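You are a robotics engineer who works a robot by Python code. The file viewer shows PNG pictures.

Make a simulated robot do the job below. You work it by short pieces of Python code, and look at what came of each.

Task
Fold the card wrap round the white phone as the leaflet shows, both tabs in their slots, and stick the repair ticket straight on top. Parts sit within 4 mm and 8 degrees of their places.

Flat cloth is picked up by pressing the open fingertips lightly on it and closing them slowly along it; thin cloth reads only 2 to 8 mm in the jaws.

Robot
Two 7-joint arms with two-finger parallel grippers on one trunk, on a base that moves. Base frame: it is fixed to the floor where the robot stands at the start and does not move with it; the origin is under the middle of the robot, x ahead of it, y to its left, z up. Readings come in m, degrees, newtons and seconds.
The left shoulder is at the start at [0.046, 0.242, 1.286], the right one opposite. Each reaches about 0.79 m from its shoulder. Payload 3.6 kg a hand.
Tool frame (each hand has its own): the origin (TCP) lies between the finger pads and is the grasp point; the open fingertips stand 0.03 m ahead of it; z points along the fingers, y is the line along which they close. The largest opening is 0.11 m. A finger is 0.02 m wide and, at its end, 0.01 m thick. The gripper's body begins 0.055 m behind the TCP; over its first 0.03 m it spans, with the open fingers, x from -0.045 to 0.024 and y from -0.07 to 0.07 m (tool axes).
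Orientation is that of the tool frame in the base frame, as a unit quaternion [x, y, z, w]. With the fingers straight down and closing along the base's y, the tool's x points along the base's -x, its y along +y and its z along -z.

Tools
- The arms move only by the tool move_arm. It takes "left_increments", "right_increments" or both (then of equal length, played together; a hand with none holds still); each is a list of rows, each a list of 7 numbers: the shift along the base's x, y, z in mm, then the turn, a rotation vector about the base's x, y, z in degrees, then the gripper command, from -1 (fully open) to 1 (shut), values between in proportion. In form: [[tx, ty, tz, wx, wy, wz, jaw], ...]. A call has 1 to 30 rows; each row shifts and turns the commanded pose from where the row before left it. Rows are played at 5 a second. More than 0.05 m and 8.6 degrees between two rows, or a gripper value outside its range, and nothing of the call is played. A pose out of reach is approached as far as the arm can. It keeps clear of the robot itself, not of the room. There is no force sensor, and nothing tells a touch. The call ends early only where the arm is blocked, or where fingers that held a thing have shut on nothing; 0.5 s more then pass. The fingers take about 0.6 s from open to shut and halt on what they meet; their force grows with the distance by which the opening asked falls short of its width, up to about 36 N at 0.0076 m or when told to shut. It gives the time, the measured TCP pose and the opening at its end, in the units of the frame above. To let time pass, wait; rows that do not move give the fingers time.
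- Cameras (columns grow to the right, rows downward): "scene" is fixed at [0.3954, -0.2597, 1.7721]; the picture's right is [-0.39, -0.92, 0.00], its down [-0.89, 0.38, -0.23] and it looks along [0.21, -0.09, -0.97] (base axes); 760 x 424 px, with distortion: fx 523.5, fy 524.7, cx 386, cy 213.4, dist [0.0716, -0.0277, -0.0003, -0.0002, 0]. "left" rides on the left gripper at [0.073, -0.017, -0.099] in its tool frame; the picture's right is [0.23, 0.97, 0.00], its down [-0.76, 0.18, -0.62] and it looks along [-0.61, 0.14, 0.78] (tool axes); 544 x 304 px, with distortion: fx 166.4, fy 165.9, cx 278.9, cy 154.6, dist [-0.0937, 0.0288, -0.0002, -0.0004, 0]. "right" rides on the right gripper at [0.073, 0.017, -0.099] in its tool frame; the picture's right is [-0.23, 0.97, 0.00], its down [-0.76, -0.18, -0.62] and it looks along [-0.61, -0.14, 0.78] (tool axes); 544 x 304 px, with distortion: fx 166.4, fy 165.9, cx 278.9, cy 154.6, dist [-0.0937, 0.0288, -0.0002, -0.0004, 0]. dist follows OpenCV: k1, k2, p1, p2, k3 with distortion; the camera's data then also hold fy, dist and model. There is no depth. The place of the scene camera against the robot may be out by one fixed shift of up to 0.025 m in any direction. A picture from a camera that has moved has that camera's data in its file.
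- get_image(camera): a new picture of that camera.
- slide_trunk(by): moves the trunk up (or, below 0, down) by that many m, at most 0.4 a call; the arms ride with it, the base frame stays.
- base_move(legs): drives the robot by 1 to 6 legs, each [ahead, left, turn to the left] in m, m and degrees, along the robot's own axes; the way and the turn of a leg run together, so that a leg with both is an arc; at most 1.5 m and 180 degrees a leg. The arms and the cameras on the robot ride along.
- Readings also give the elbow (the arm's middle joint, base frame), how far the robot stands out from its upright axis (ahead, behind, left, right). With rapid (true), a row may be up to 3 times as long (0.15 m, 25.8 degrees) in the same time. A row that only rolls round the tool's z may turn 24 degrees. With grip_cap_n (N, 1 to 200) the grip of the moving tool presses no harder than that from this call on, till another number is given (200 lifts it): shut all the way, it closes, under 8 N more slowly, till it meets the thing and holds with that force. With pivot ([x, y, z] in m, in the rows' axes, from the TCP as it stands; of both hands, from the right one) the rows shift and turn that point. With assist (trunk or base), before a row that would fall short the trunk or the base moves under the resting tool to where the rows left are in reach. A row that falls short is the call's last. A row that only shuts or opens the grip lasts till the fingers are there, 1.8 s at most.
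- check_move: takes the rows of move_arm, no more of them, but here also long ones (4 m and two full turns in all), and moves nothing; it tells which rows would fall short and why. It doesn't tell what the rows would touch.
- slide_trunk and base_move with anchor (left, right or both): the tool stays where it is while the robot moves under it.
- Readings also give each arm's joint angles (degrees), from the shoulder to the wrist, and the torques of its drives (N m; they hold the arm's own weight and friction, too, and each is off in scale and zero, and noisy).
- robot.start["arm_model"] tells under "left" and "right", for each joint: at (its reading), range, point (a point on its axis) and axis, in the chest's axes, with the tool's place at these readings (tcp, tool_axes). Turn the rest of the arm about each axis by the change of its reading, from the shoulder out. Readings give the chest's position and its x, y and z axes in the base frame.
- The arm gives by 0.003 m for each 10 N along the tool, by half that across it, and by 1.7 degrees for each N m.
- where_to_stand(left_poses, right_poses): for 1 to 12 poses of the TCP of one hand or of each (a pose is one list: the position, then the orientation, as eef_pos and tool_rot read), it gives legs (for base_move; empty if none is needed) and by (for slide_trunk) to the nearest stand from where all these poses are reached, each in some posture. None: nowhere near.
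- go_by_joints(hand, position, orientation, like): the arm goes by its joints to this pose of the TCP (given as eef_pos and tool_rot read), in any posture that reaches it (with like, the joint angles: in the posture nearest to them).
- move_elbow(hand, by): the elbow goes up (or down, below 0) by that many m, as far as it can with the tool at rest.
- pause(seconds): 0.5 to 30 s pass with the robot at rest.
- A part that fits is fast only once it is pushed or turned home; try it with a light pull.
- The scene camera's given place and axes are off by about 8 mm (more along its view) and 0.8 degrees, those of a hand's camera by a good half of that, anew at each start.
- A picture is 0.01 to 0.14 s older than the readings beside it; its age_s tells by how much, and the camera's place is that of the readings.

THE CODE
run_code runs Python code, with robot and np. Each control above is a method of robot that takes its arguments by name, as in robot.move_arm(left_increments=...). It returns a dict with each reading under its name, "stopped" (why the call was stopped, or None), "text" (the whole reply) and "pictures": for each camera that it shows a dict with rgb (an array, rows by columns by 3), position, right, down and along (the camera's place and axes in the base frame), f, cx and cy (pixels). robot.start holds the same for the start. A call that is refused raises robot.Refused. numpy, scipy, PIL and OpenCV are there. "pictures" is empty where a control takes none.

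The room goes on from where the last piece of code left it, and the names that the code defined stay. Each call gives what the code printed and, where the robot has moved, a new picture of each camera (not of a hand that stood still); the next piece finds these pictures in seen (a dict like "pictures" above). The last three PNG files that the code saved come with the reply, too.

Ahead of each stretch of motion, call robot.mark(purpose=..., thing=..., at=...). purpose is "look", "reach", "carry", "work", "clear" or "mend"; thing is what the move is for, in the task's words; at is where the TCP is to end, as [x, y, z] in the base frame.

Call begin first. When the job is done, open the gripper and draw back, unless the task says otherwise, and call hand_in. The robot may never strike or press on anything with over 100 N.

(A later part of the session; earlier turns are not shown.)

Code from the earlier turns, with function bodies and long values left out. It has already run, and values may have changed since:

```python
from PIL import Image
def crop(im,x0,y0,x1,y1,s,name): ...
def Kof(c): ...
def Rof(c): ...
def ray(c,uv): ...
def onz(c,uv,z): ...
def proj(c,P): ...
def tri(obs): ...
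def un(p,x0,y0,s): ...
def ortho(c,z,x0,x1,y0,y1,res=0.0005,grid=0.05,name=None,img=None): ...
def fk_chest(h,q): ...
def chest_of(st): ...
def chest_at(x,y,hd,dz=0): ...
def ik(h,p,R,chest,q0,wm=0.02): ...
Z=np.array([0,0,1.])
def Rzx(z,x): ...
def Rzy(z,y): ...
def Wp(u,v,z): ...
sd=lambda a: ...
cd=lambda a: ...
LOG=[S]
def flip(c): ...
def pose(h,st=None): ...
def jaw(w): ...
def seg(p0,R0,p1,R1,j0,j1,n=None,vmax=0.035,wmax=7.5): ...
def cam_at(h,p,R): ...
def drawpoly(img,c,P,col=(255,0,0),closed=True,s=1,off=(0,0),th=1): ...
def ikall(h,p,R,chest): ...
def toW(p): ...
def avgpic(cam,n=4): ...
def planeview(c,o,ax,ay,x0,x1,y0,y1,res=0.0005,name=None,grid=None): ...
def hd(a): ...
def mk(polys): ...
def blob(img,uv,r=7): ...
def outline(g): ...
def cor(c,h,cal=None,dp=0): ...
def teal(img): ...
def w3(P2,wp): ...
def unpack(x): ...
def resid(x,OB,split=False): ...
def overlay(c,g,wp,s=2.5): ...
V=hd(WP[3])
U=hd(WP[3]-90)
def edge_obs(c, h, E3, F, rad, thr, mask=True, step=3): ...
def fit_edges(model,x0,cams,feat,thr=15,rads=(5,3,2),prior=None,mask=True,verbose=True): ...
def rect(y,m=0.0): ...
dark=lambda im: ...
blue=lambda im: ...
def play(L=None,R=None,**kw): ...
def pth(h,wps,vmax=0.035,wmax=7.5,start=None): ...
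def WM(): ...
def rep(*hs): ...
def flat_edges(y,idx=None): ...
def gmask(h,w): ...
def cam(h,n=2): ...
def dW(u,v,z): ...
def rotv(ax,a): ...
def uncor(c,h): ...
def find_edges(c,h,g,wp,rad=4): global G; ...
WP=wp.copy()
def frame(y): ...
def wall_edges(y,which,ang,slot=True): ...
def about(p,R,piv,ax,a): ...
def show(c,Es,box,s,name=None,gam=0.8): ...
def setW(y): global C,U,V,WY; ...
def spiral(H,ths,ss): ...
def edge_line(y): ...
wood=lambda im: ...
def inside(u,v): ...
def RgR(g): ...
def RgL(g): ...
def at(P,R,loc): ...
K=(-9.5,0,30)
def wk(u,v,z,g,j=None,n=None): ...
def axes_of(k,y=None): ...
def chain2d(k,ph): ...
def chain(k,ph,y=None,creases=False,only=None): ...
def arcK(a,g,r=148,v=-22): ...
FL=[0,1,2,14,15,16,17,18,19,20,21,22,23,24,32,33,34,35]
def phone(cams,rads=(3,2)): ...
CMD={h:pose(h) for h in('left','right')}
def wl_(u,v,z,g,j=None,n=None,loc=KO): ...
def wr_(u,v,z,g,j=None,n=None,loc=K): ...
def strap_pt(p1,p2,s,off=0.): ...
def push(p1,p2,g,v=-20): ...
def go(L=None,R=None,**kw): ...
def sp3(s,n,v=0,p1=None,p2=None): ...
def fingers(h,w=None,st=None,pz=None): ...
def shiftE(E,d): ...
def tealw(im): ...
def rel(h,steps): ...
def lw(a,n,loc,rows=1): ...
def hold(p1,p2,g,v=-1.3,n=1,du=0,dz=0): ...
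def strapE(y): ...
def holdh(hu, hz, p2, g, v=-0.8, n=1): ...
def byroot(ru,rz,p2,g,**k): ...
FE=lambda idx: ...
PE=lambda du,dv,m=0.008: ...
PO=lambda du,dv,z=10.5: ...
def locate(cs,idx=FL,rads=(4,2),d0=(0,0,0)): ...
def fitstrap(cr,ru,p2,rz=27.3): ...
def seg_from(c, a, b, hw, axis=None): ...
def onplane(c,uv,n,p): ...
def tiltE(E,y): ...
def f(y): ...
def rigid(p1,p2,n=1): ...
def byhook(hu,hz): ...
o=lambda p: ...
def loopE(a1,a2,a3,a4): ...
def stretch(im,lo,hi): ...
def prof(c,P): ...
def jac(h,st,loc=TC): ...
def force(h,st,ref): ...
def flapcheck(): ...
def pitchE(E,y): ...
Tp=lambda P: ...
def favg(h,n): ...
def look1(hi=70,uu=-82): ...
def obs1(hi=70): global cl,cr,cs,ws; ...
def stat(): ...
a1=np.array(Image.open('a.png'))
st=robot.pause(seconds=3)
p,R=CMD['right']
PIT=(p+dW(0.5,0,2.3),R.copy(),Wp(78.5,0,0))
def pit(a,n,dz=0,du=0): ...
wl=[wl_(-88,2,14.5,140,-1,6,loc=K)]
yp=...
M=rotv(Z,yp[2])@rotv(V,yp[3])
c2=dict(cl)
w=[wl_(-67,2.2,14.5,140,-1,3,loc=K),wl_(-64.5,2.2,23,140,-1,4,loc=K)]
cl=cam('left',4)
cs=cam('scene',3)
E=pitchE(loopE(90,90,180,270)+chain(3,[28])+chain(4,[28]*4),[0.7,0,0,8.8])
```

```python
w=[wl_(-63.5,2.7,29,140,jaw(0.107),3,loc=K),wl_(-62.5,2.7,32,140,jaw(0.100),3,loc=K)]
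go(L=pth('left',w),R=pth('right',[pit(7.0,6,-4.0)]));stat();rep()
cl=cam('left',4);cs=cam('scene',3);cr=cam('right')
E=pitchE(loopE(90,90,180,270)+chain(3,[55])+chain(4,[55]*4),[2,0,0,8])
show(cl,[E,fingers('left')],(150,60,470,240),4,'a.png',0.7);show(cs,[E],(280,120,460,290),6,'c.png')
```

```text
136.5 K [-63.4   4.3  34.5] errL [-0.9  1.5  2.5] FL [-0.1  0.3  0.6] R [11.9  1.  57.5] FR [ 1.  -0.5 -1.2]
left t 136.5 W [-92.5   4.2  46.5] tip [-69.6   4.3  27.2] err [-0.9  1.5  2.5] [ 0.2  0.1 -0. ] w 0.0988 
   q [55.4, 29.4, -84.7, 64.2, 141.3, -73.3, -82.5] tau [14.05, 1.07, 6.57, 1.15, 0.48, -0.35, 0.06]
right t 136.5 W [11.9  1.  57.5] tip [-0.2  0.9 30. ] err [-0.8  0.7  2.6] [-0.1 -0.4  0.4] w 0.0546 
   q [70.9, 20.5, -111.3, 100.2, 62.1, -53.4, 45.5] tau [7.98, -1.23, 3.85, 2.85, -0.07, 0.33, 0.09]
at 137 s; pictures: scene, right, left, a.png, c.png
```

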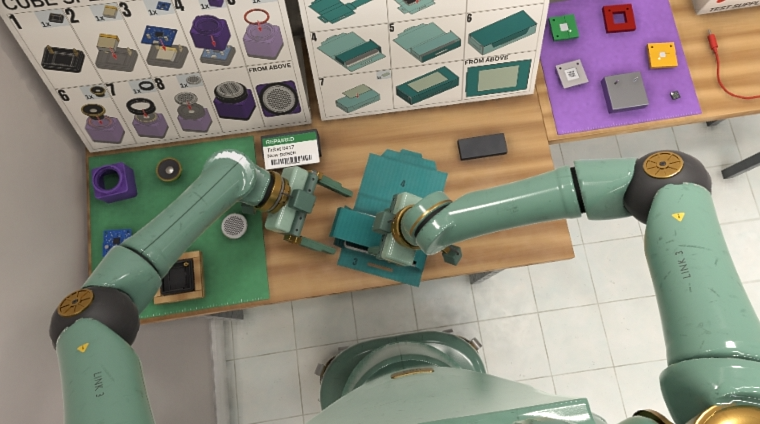

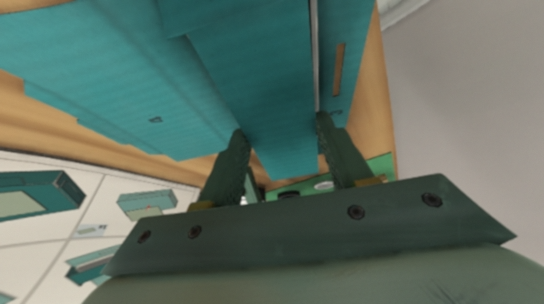

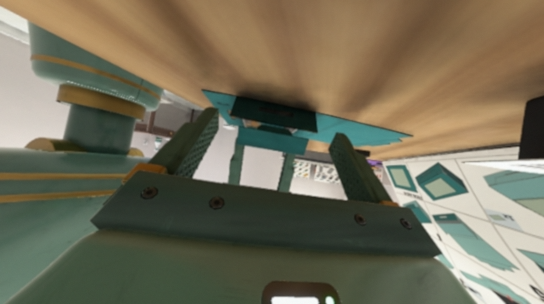

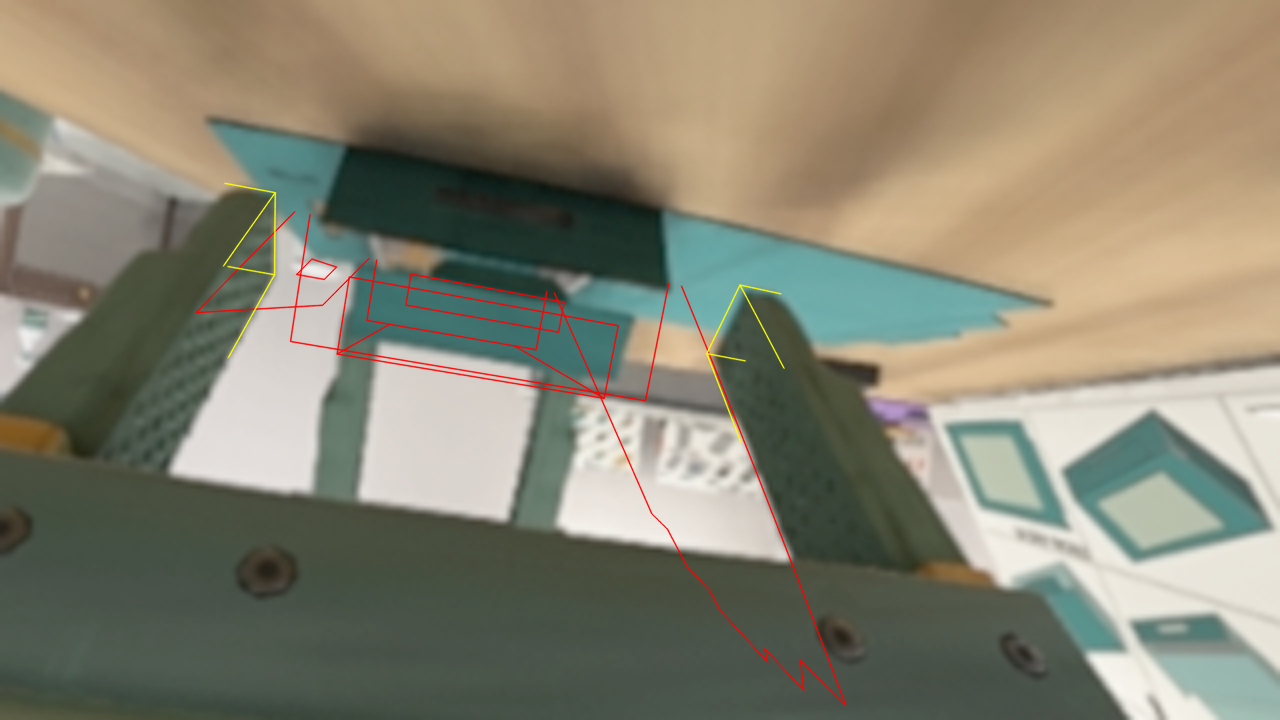

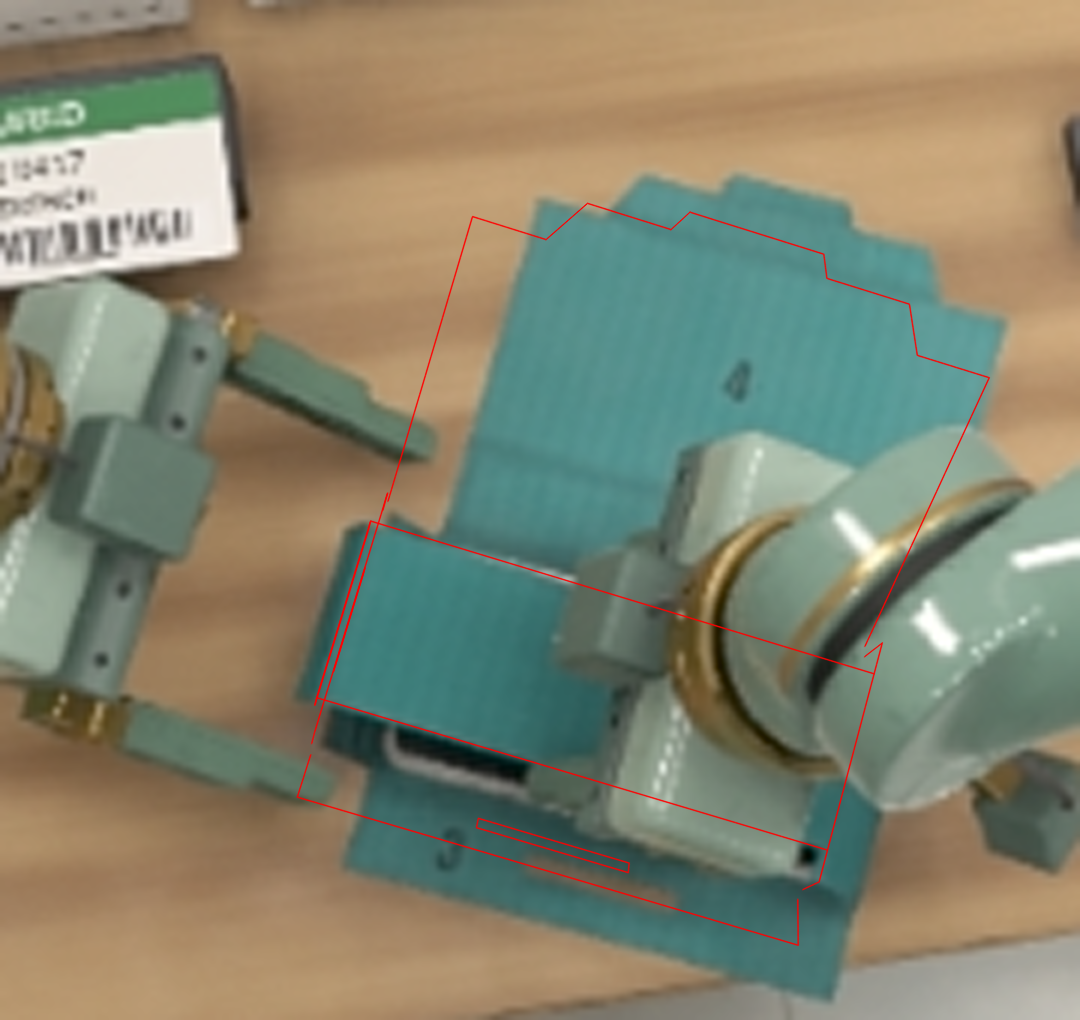

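```python
cl=favg('left',12);cs=cam('scene',8);cr=cam('right',6)
ws=locate(cs,d0=(19,-1,0),rads=(5,3,2));setW(ws)
c2=dict(cl);c2['rgb']=stretch(cl['rgb'],0,130)
planeview(c2,Wp(-95,0,0),-V,Z,-0.05,0.05,0.0,0.06,0.00008,'a.png',0.005)
planeview(cs,Wp(0,0,10),U,V,-0.115,0.09,-0.075,0.05,0.00013,'b.png',0.01)
print(toW(cs['position']),toW(cl['position']),toW(cr['position']),'from initial',np.linalg.norm(WY[:2]-WP[:2]),inside(77.8,-69.5),inside(0,-69.5),inside(0,0))
E=loopE(58,126,171,240);print(chain2d(2,[126,171,240]),chain2d(1,[58]))
show(cr,[E],(130,0,400,200),5,'c.png')
```

```text
[(90, 0.11)]
wrap [19.9008  0.4444  0.    ] -38.48288310367697
[  43.0972 -168.7055  965.6015] [-230.2209  -10.1747   54.1447] [ 90.0024 -14.8158 111.5571] from initial 0.051358437899764325 -11.385417585395352 19.89943799004279 83.53276418511246
[[  78.5       0.75  ]
 [  62.8649   22.2699]
 [ -94.5726   47.2055]
 [-102.3726   33.6955]] [[78.5     0.75  ]
 [92.2249 22.7144]]
at 137 s; pictures: a.png, b.png, c.png
```

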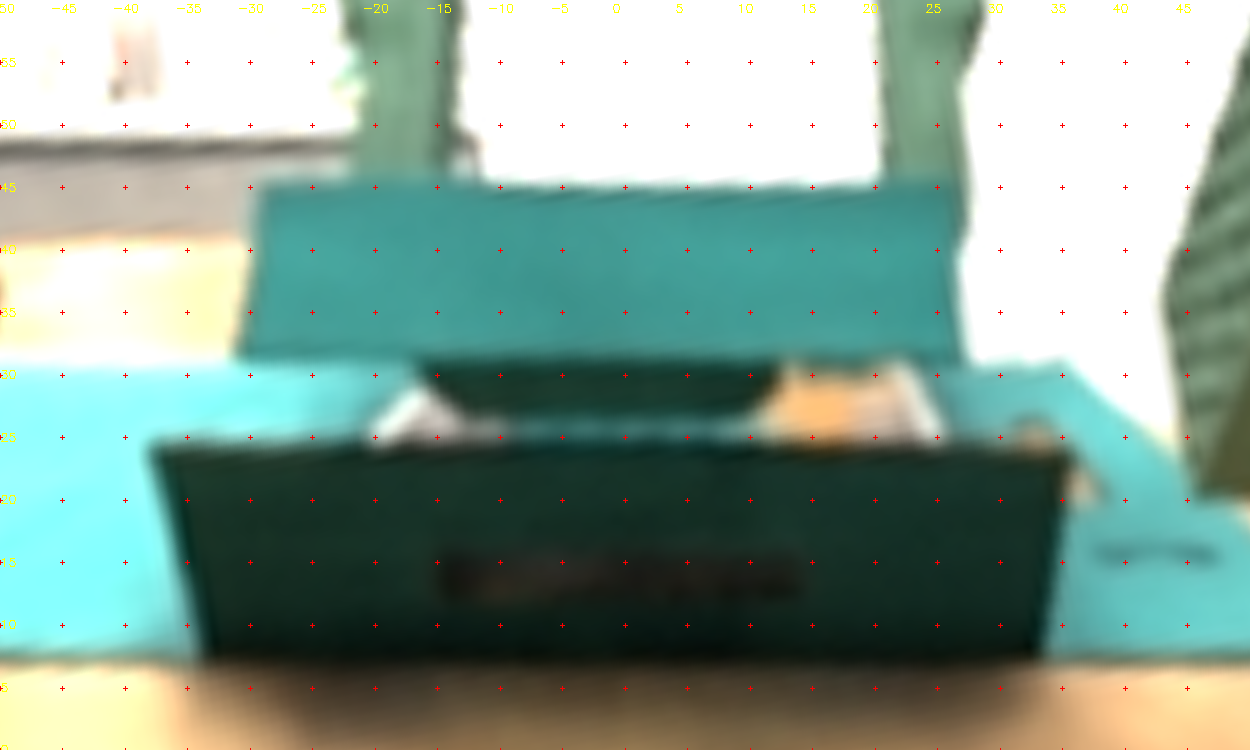

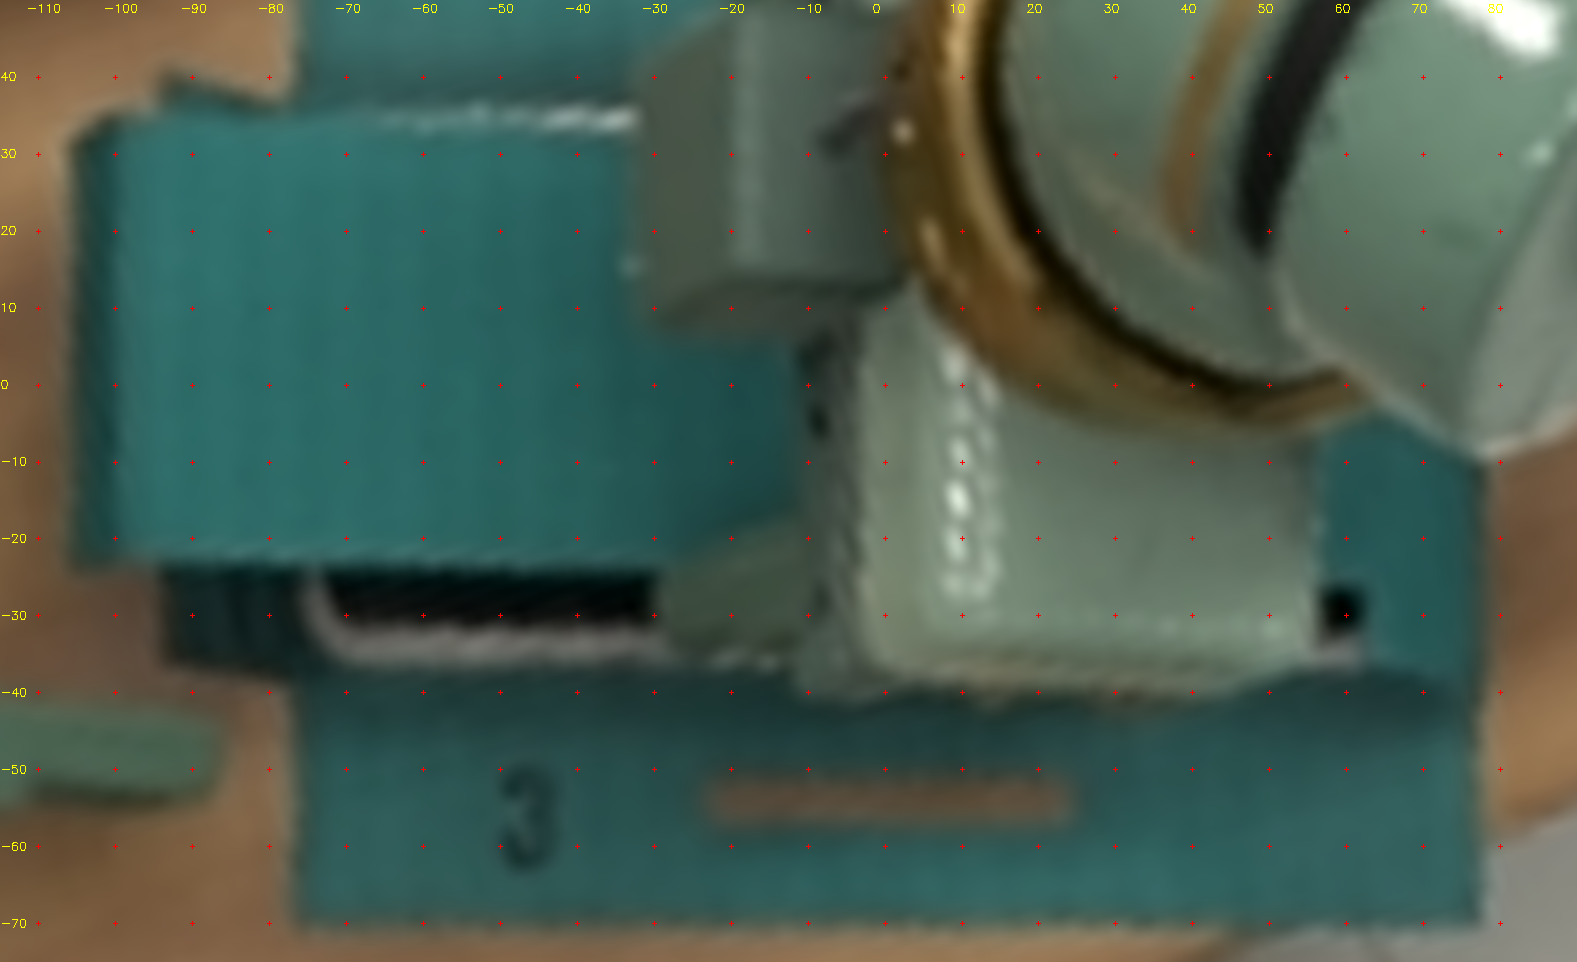

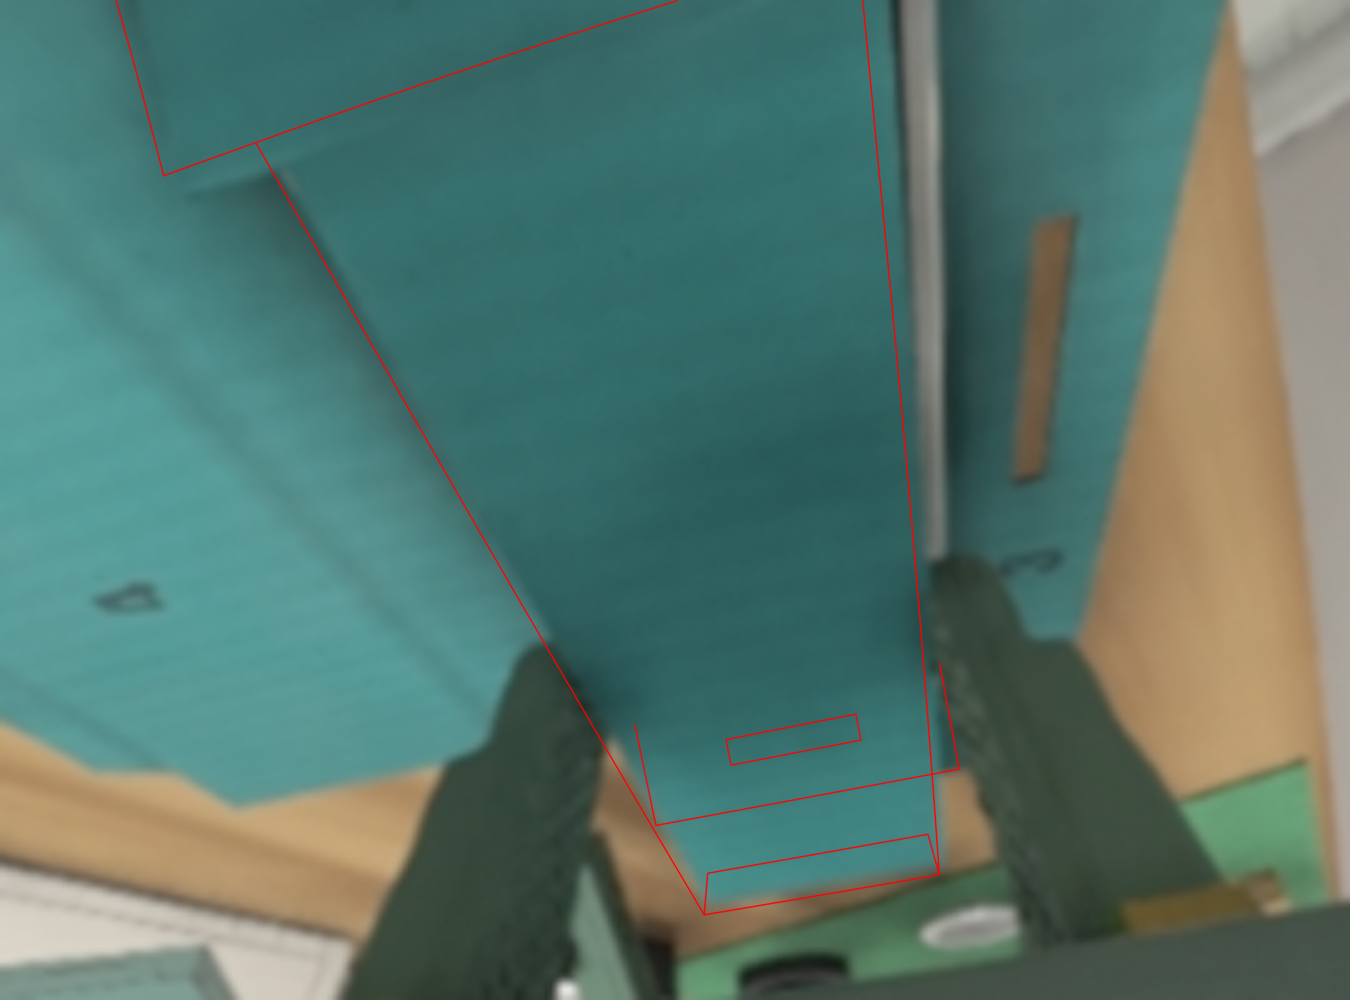

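```python
a0=byhook(-95.5,44.4);print(a0)
REF=(CMD['right'][0]+dW(-0.8,0,1.4),CMD['right'][1].copy(),chain2d(2,a0),a0[1])
tg=rigid(*byhook(-78.3,50),n=6);print(byhook(-78.3,50),toW(tg[0]),toW(rigid(*byhook(-80.6,31.2))[0]))
w=[wl_(-71,1,7,124,jaw(0.096),4),wl_(-69.5,1,-2.5,124,None,2)]
robot.mark(purpose='mend',thing='card wrap strap',at=tg[0].tolist())
go(L=pth('left',w),R=pth('right',[(None,None,None,6),tg]));stat()
w=[wl_(-73,1,5,124,None,1),wl_(-94,1,12.5,124,jaw(0.088),3,loc=K),wl_(-92,1,13,124,jaw(0.0625),3,loc=K)]
robot.mark(purpose='mend',thing='card wrap wall 1',at=w[-1][0].tolist())
go(L=pth('left',w));REFT=LOG[-1]
obs1(100)
show(cr,[loopE(58,88,171.8,240)],(130,0,400,220),5,'c.png')
```

```text
[127.5293 171.8654]
[ 87.8887 171.8243] [ 9.2085 -0.0334 61.7903] [ 4.9003 -0.0334 53.2556]
139.2 K [-55.7   1.5  13.3] errL [-2.1  0.6  5. ] FL [ 1.2  4.1 -8.5] R [ 9.3 -0.2 64.6] FR [ 1.  -0.7  1.3]
[(91, 0.1)]
wrap [0.0503 0.0583 0.    ] -38.46391675554696
[-96. -95. -94. -93. -92. -91. -90. -89. -88. -87. -86. -85. -84. -83. -82. -81. -80. -79. -78. -77. -76. -75.]
[[ 92.  81.  63.  45.  32.  28.  29.  32.  33.  32.  30.  30.  35.  43.  47.  48.  48.  49.  49.  49.  49.  48.]
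 [ 76.  70.  59.  49.  45.  48.  55.  63.  67.  69.  69.  72.  80.  90.  98. 102. 104. 107. 109. 110. 110. 110.]
 [ 58.  54.  46.  39.  38.  43.  52.  60.  64.  66.  66.  69.  77.  87.  95.  99. 101. 104. 106. 107. 107. 106.]]
K [-93.2905   1.72    14.9023]
at 141 s; pictures: scene, right, left, a.png, b.png, c.png
```

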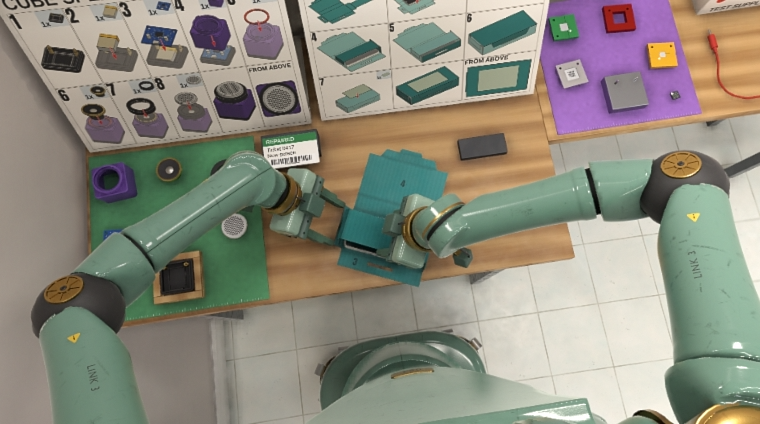

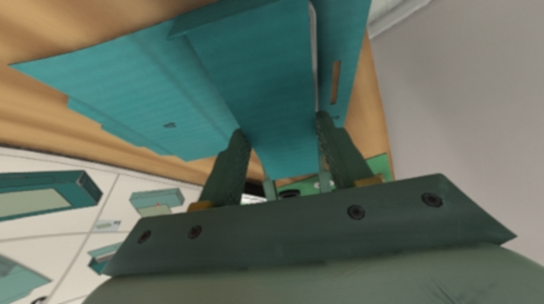

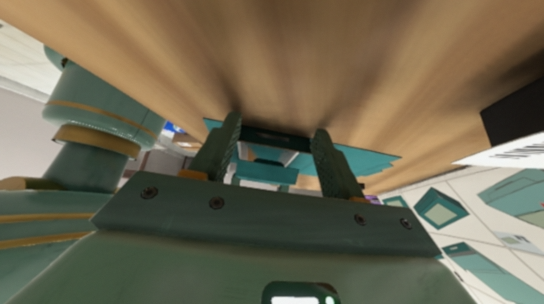

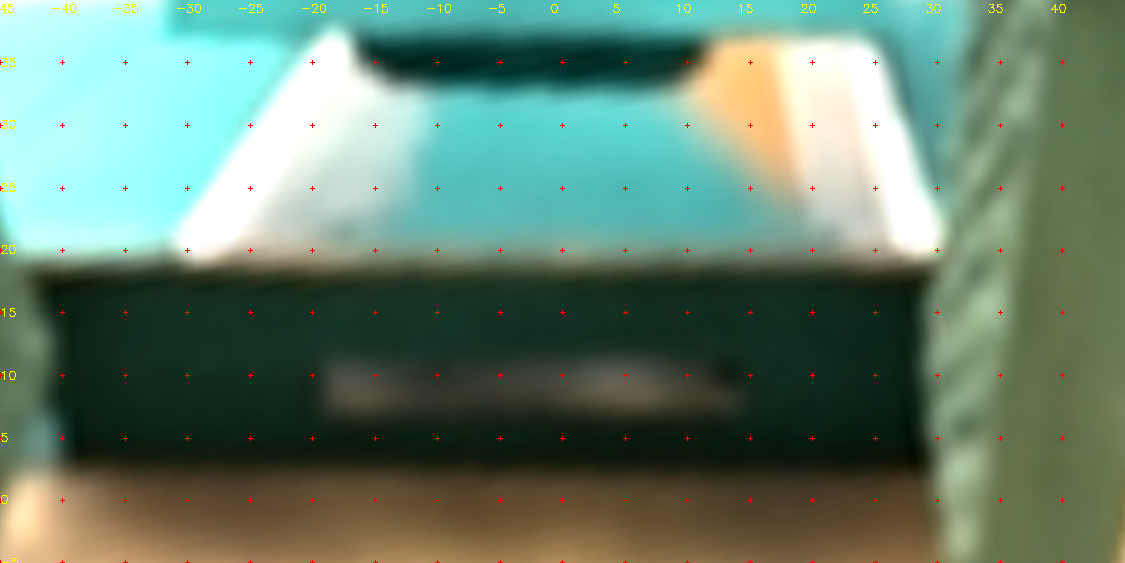

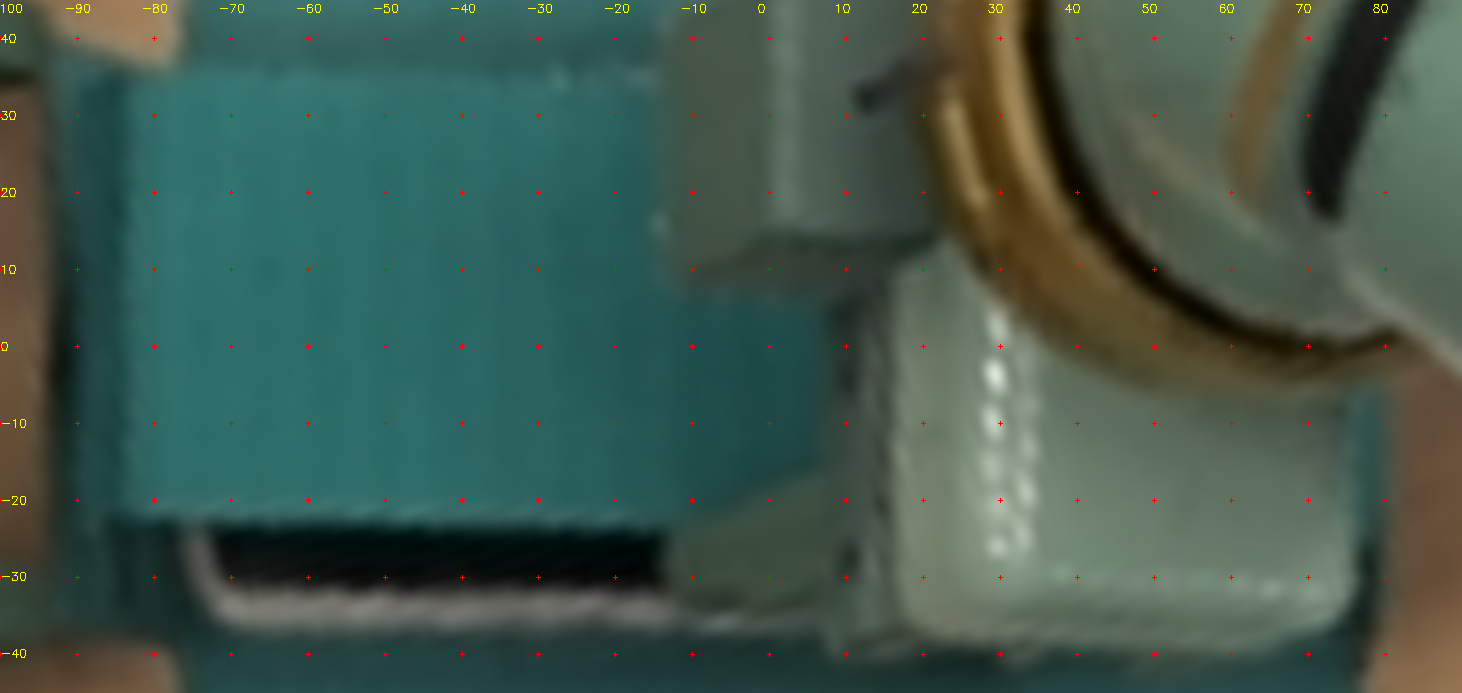

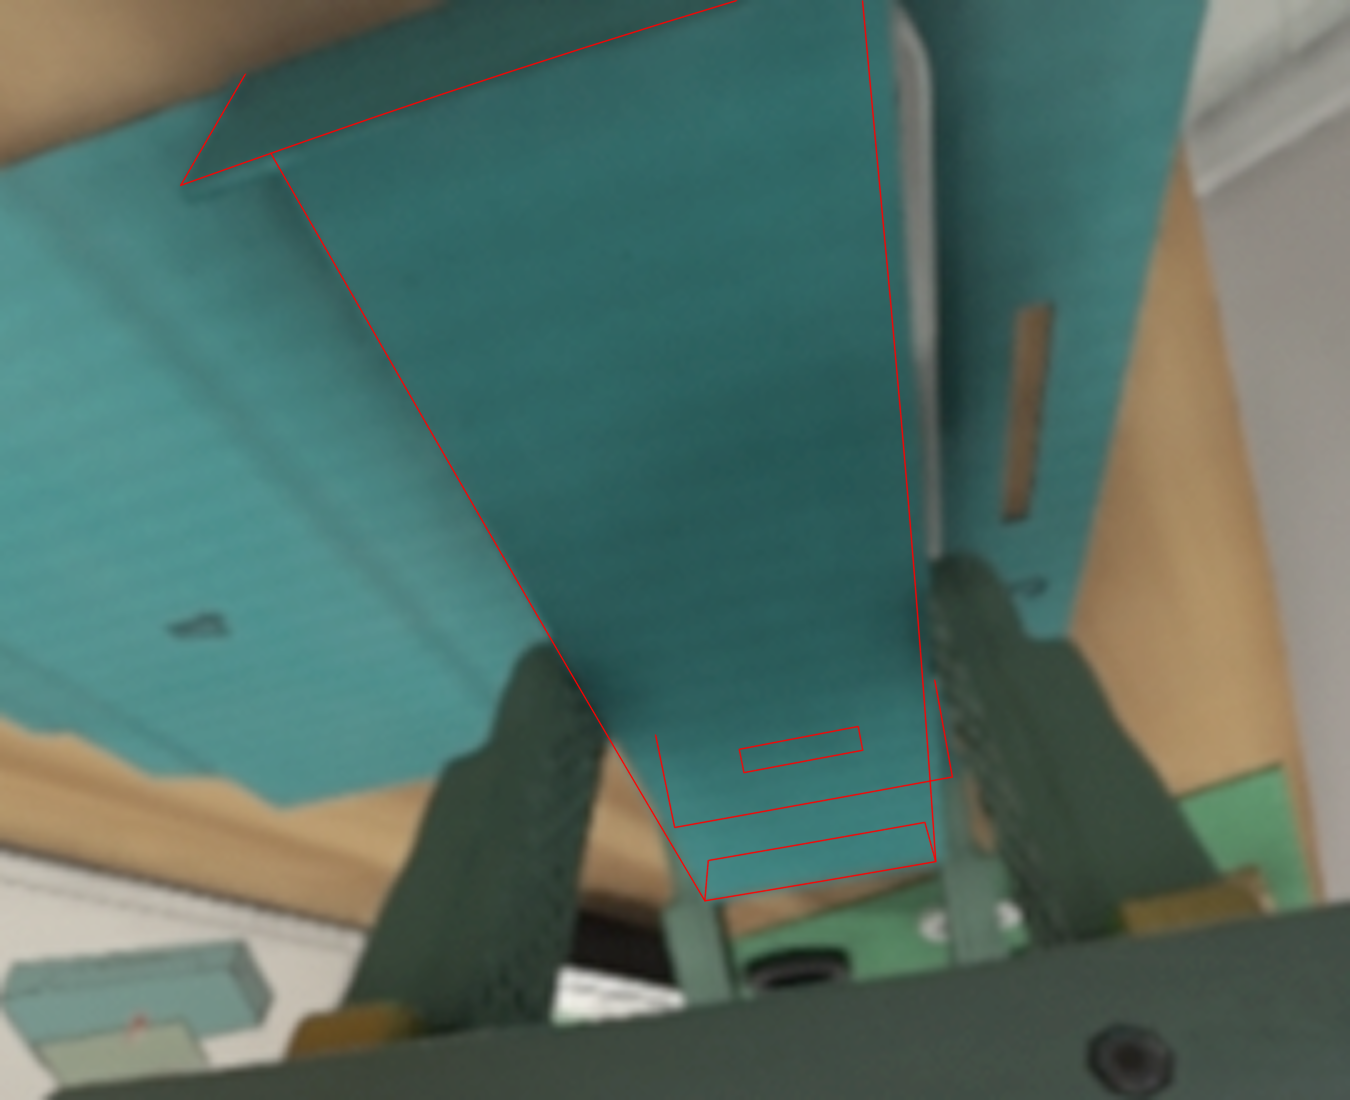

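```python
def rg(hu,hz,n,dz=0):
    t=rigid(*byhook(hu,hz),n=n);return (t[0]+dW(0,0,dz),)+t[1:]
w=[wl_(-87,1,14,124,None,1,loc=K),wl_(-82,1,16,124,None,2,loc=K),wl_(-77,1,16.5,124,None,2,loc=K),wl_(-70.5,1,15,124,None,4,loc=K)]
robot.mark(purpose='mend',thing='card wrap wall 1',at=w[-1][0].tolist())
go(L=pth('left',w),R=pth('right',[rg(-78.3,50,5,-2.0),rg(-78.8,32,4,-2.0)]));stat()
obs1(100)
show(cr,[loopE(115,90,178.6,245)],(130,0,400,220),5,'c.png')
```

```text
143.5 K [-71.5   2.4  16.1] errL [-1.   1.6  1.1] FL [ 1.3  0.4 -0.6] R [ 6.3 -1.4 52.9] FR [-0.1 -0.3 -1.1]
[(90, 0.1)]
wrap [ 5.5068 -0.8852  0.    ] -38.619491095652684
[-96. -95. -94. -93. -92. -91. -90. -89. -88. -87. -86. -85. -84. -83. -82. -81. -80. -79. -78. -77. -76. -75.]
[[92. 91. 88. 82. 69. 50. 33. 24. 23. 30. 37. 40. 40. 40. 41. 41. 41. 40. 40. 40. 41. 42.]
 [72. 72. 72. 70. 64. 53. 45. 44. 50. 63. 75. 83. 86. 89. 91. 93. 94. 94. 95. 96. 97. 98.]
 [50. 51. 53. 54. 50. 42. 37. 38. 45. 59. 72. 80. 83. 86. 88. 90. 91. 91. 91. 92. 94. 95.]]
K [-77.0172   3.1024  16.1023]
at 144 s; pictures: scene, right, left, a.png, b.png, c.png
```

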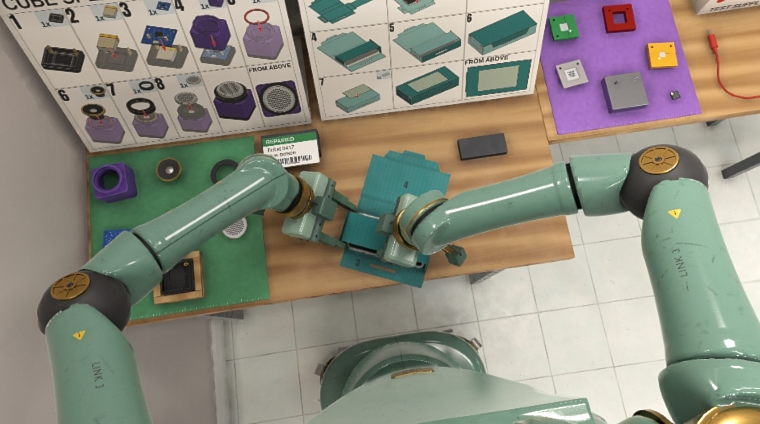

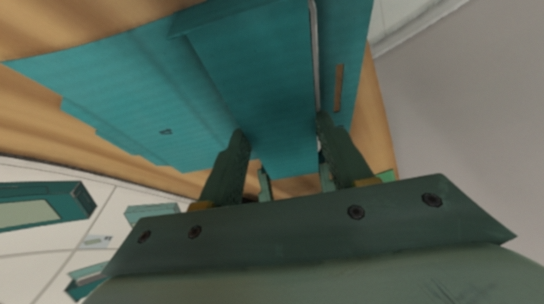

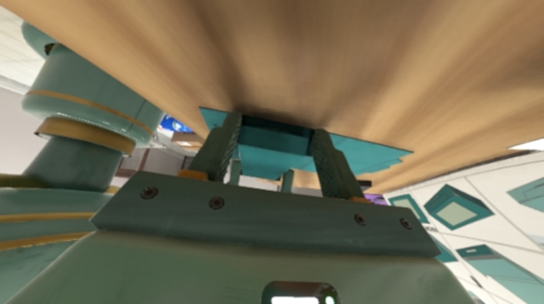

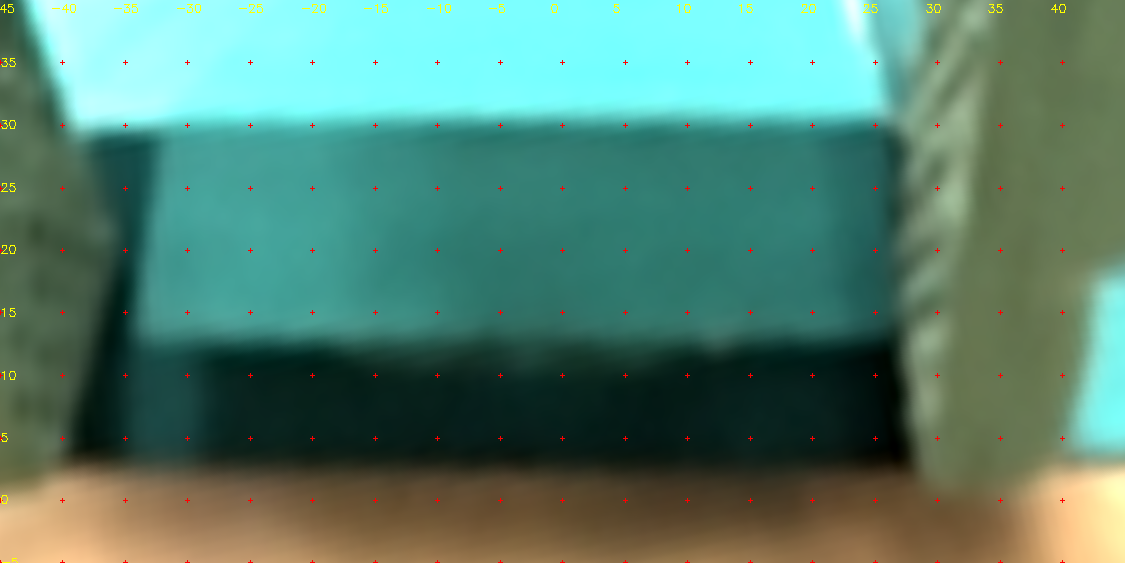

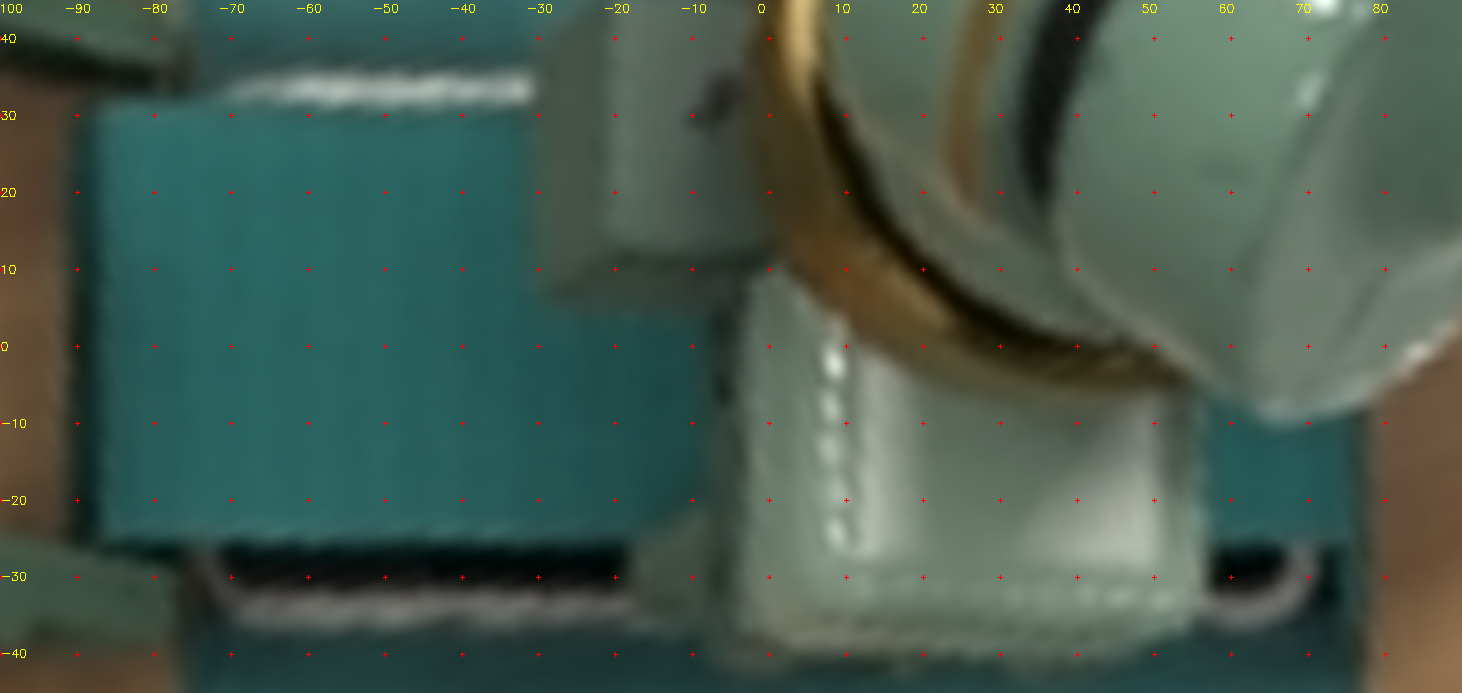

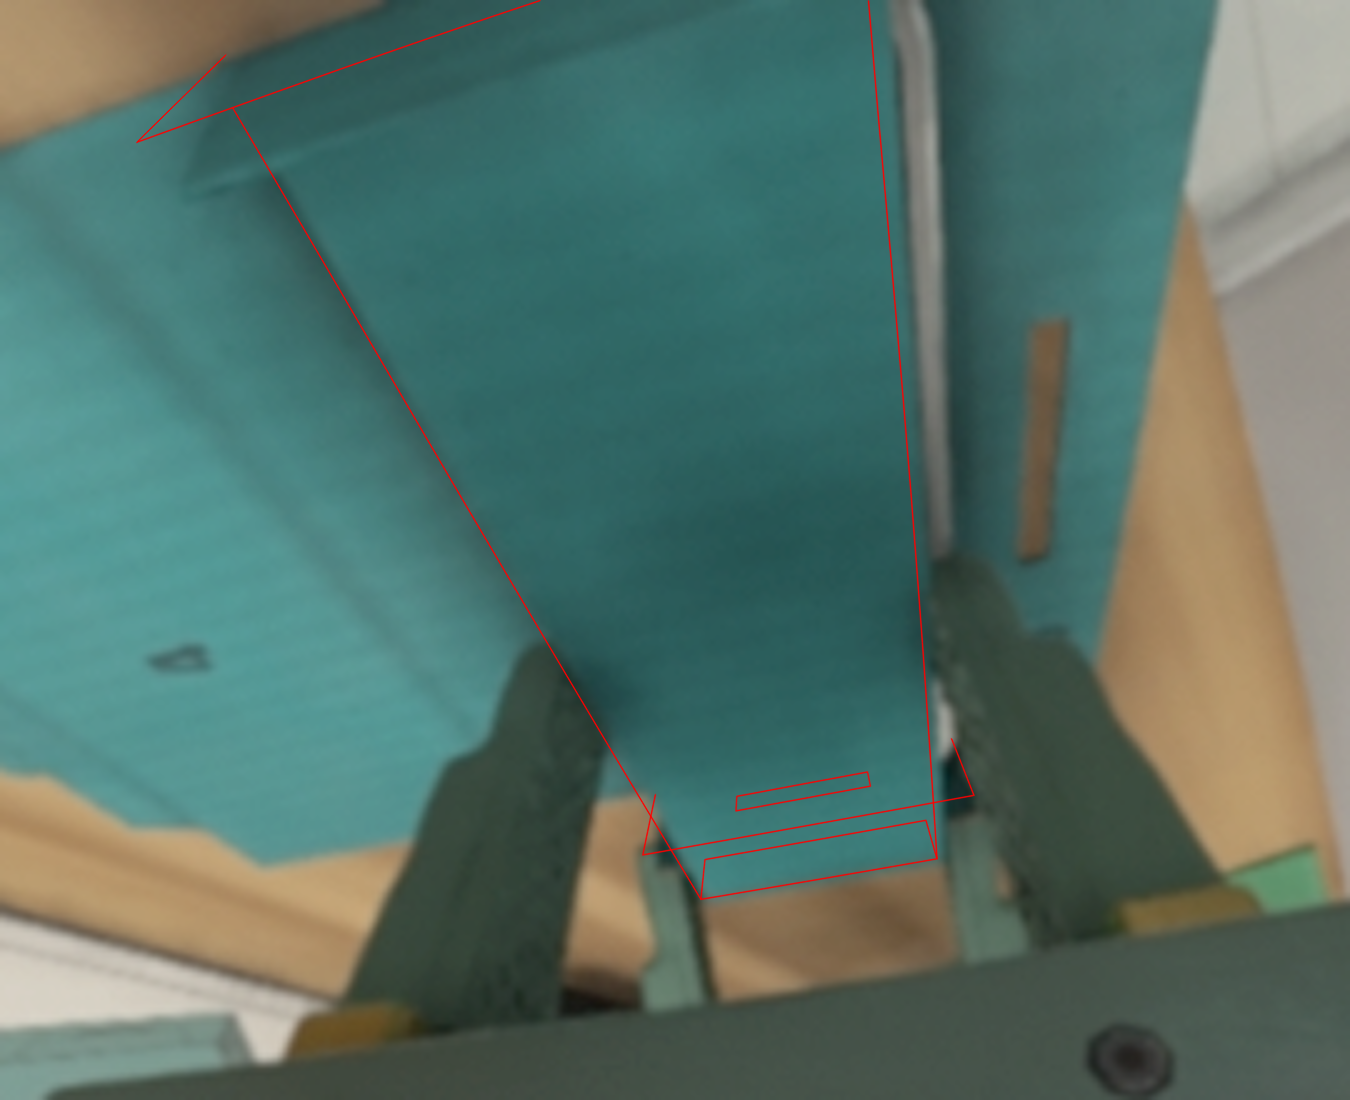

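```python
pc=toW(CMD['right'][0]);print(pc)
a0=byhook(-85.3,31.5);REF=(CMD['right'][0]+dW(0,0,51.8-pc[2]),CMD['right'][1].copy(),chain2d(2,a0),a0[1])
w=[(None,None,None,2),wl_(-99,1,18,124,None,4,loc=K),wl_(-95,1,20,124,jaw(0.026),3,loc=K)]
robot.mark(purpose='mend',thing='card wrap strap',at=rg(-80.6,30.6,1)[0].tolist())
go(L=pth('left',w),R=pth('right',[rg(-85.3,27,3,-3.5),rg(-78.8,27.2,4,-3.5),rg(-79.8,30.8,2,-0.7)]));stat();REFT=LOG[-1]
obs1(100)
show(cr,[loopE(85,90,178.8,250)],(130,0,400,220),5,'c.png')
```

```text
[ 1.2613  0.7995 51.5794]
145.6 K [-95.6   2.   21.8] errL [-0.5  1.1  1.8] FL [-0.8 -0.2  1.3] R [ 6.6 -0.4 51.9] FR [ 0.1  0.8 -0.4]
[(91, 0.12)]
wrap [0.1031 0.0083 0.    ] -38.64821495195543
[-96. -95. -94. -93. -92. -91. -90. -89. -88. -87. -86. -85. -84. -83. -82. -81. -80. -79. -78. -77. -76. -75.]
[[100. 102. 102. 102. 101. 100.  98.  96.  92.  83.  66.  47.  34.  28.  29.  37.  43.  45.  45.  45.  46.  46.]
 [ 81.  81.  81.  80.  79.  78.  78.  78.  78.  75.  67.  58.  54.  55.  63.  76.  88.  94.  97. 100. 102. 104.]
 [ 60.  60.  59.  58.  58.  57.  57.  59.  61.  61.  55.  49.  47.  50.  59.  73.  85.  91.  94.  97.  99. 101.]]
K [-95.6755   1.9192  21.8023]
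at 146 s; pictures: scene, right, left, a.png, b.png, c.png
```

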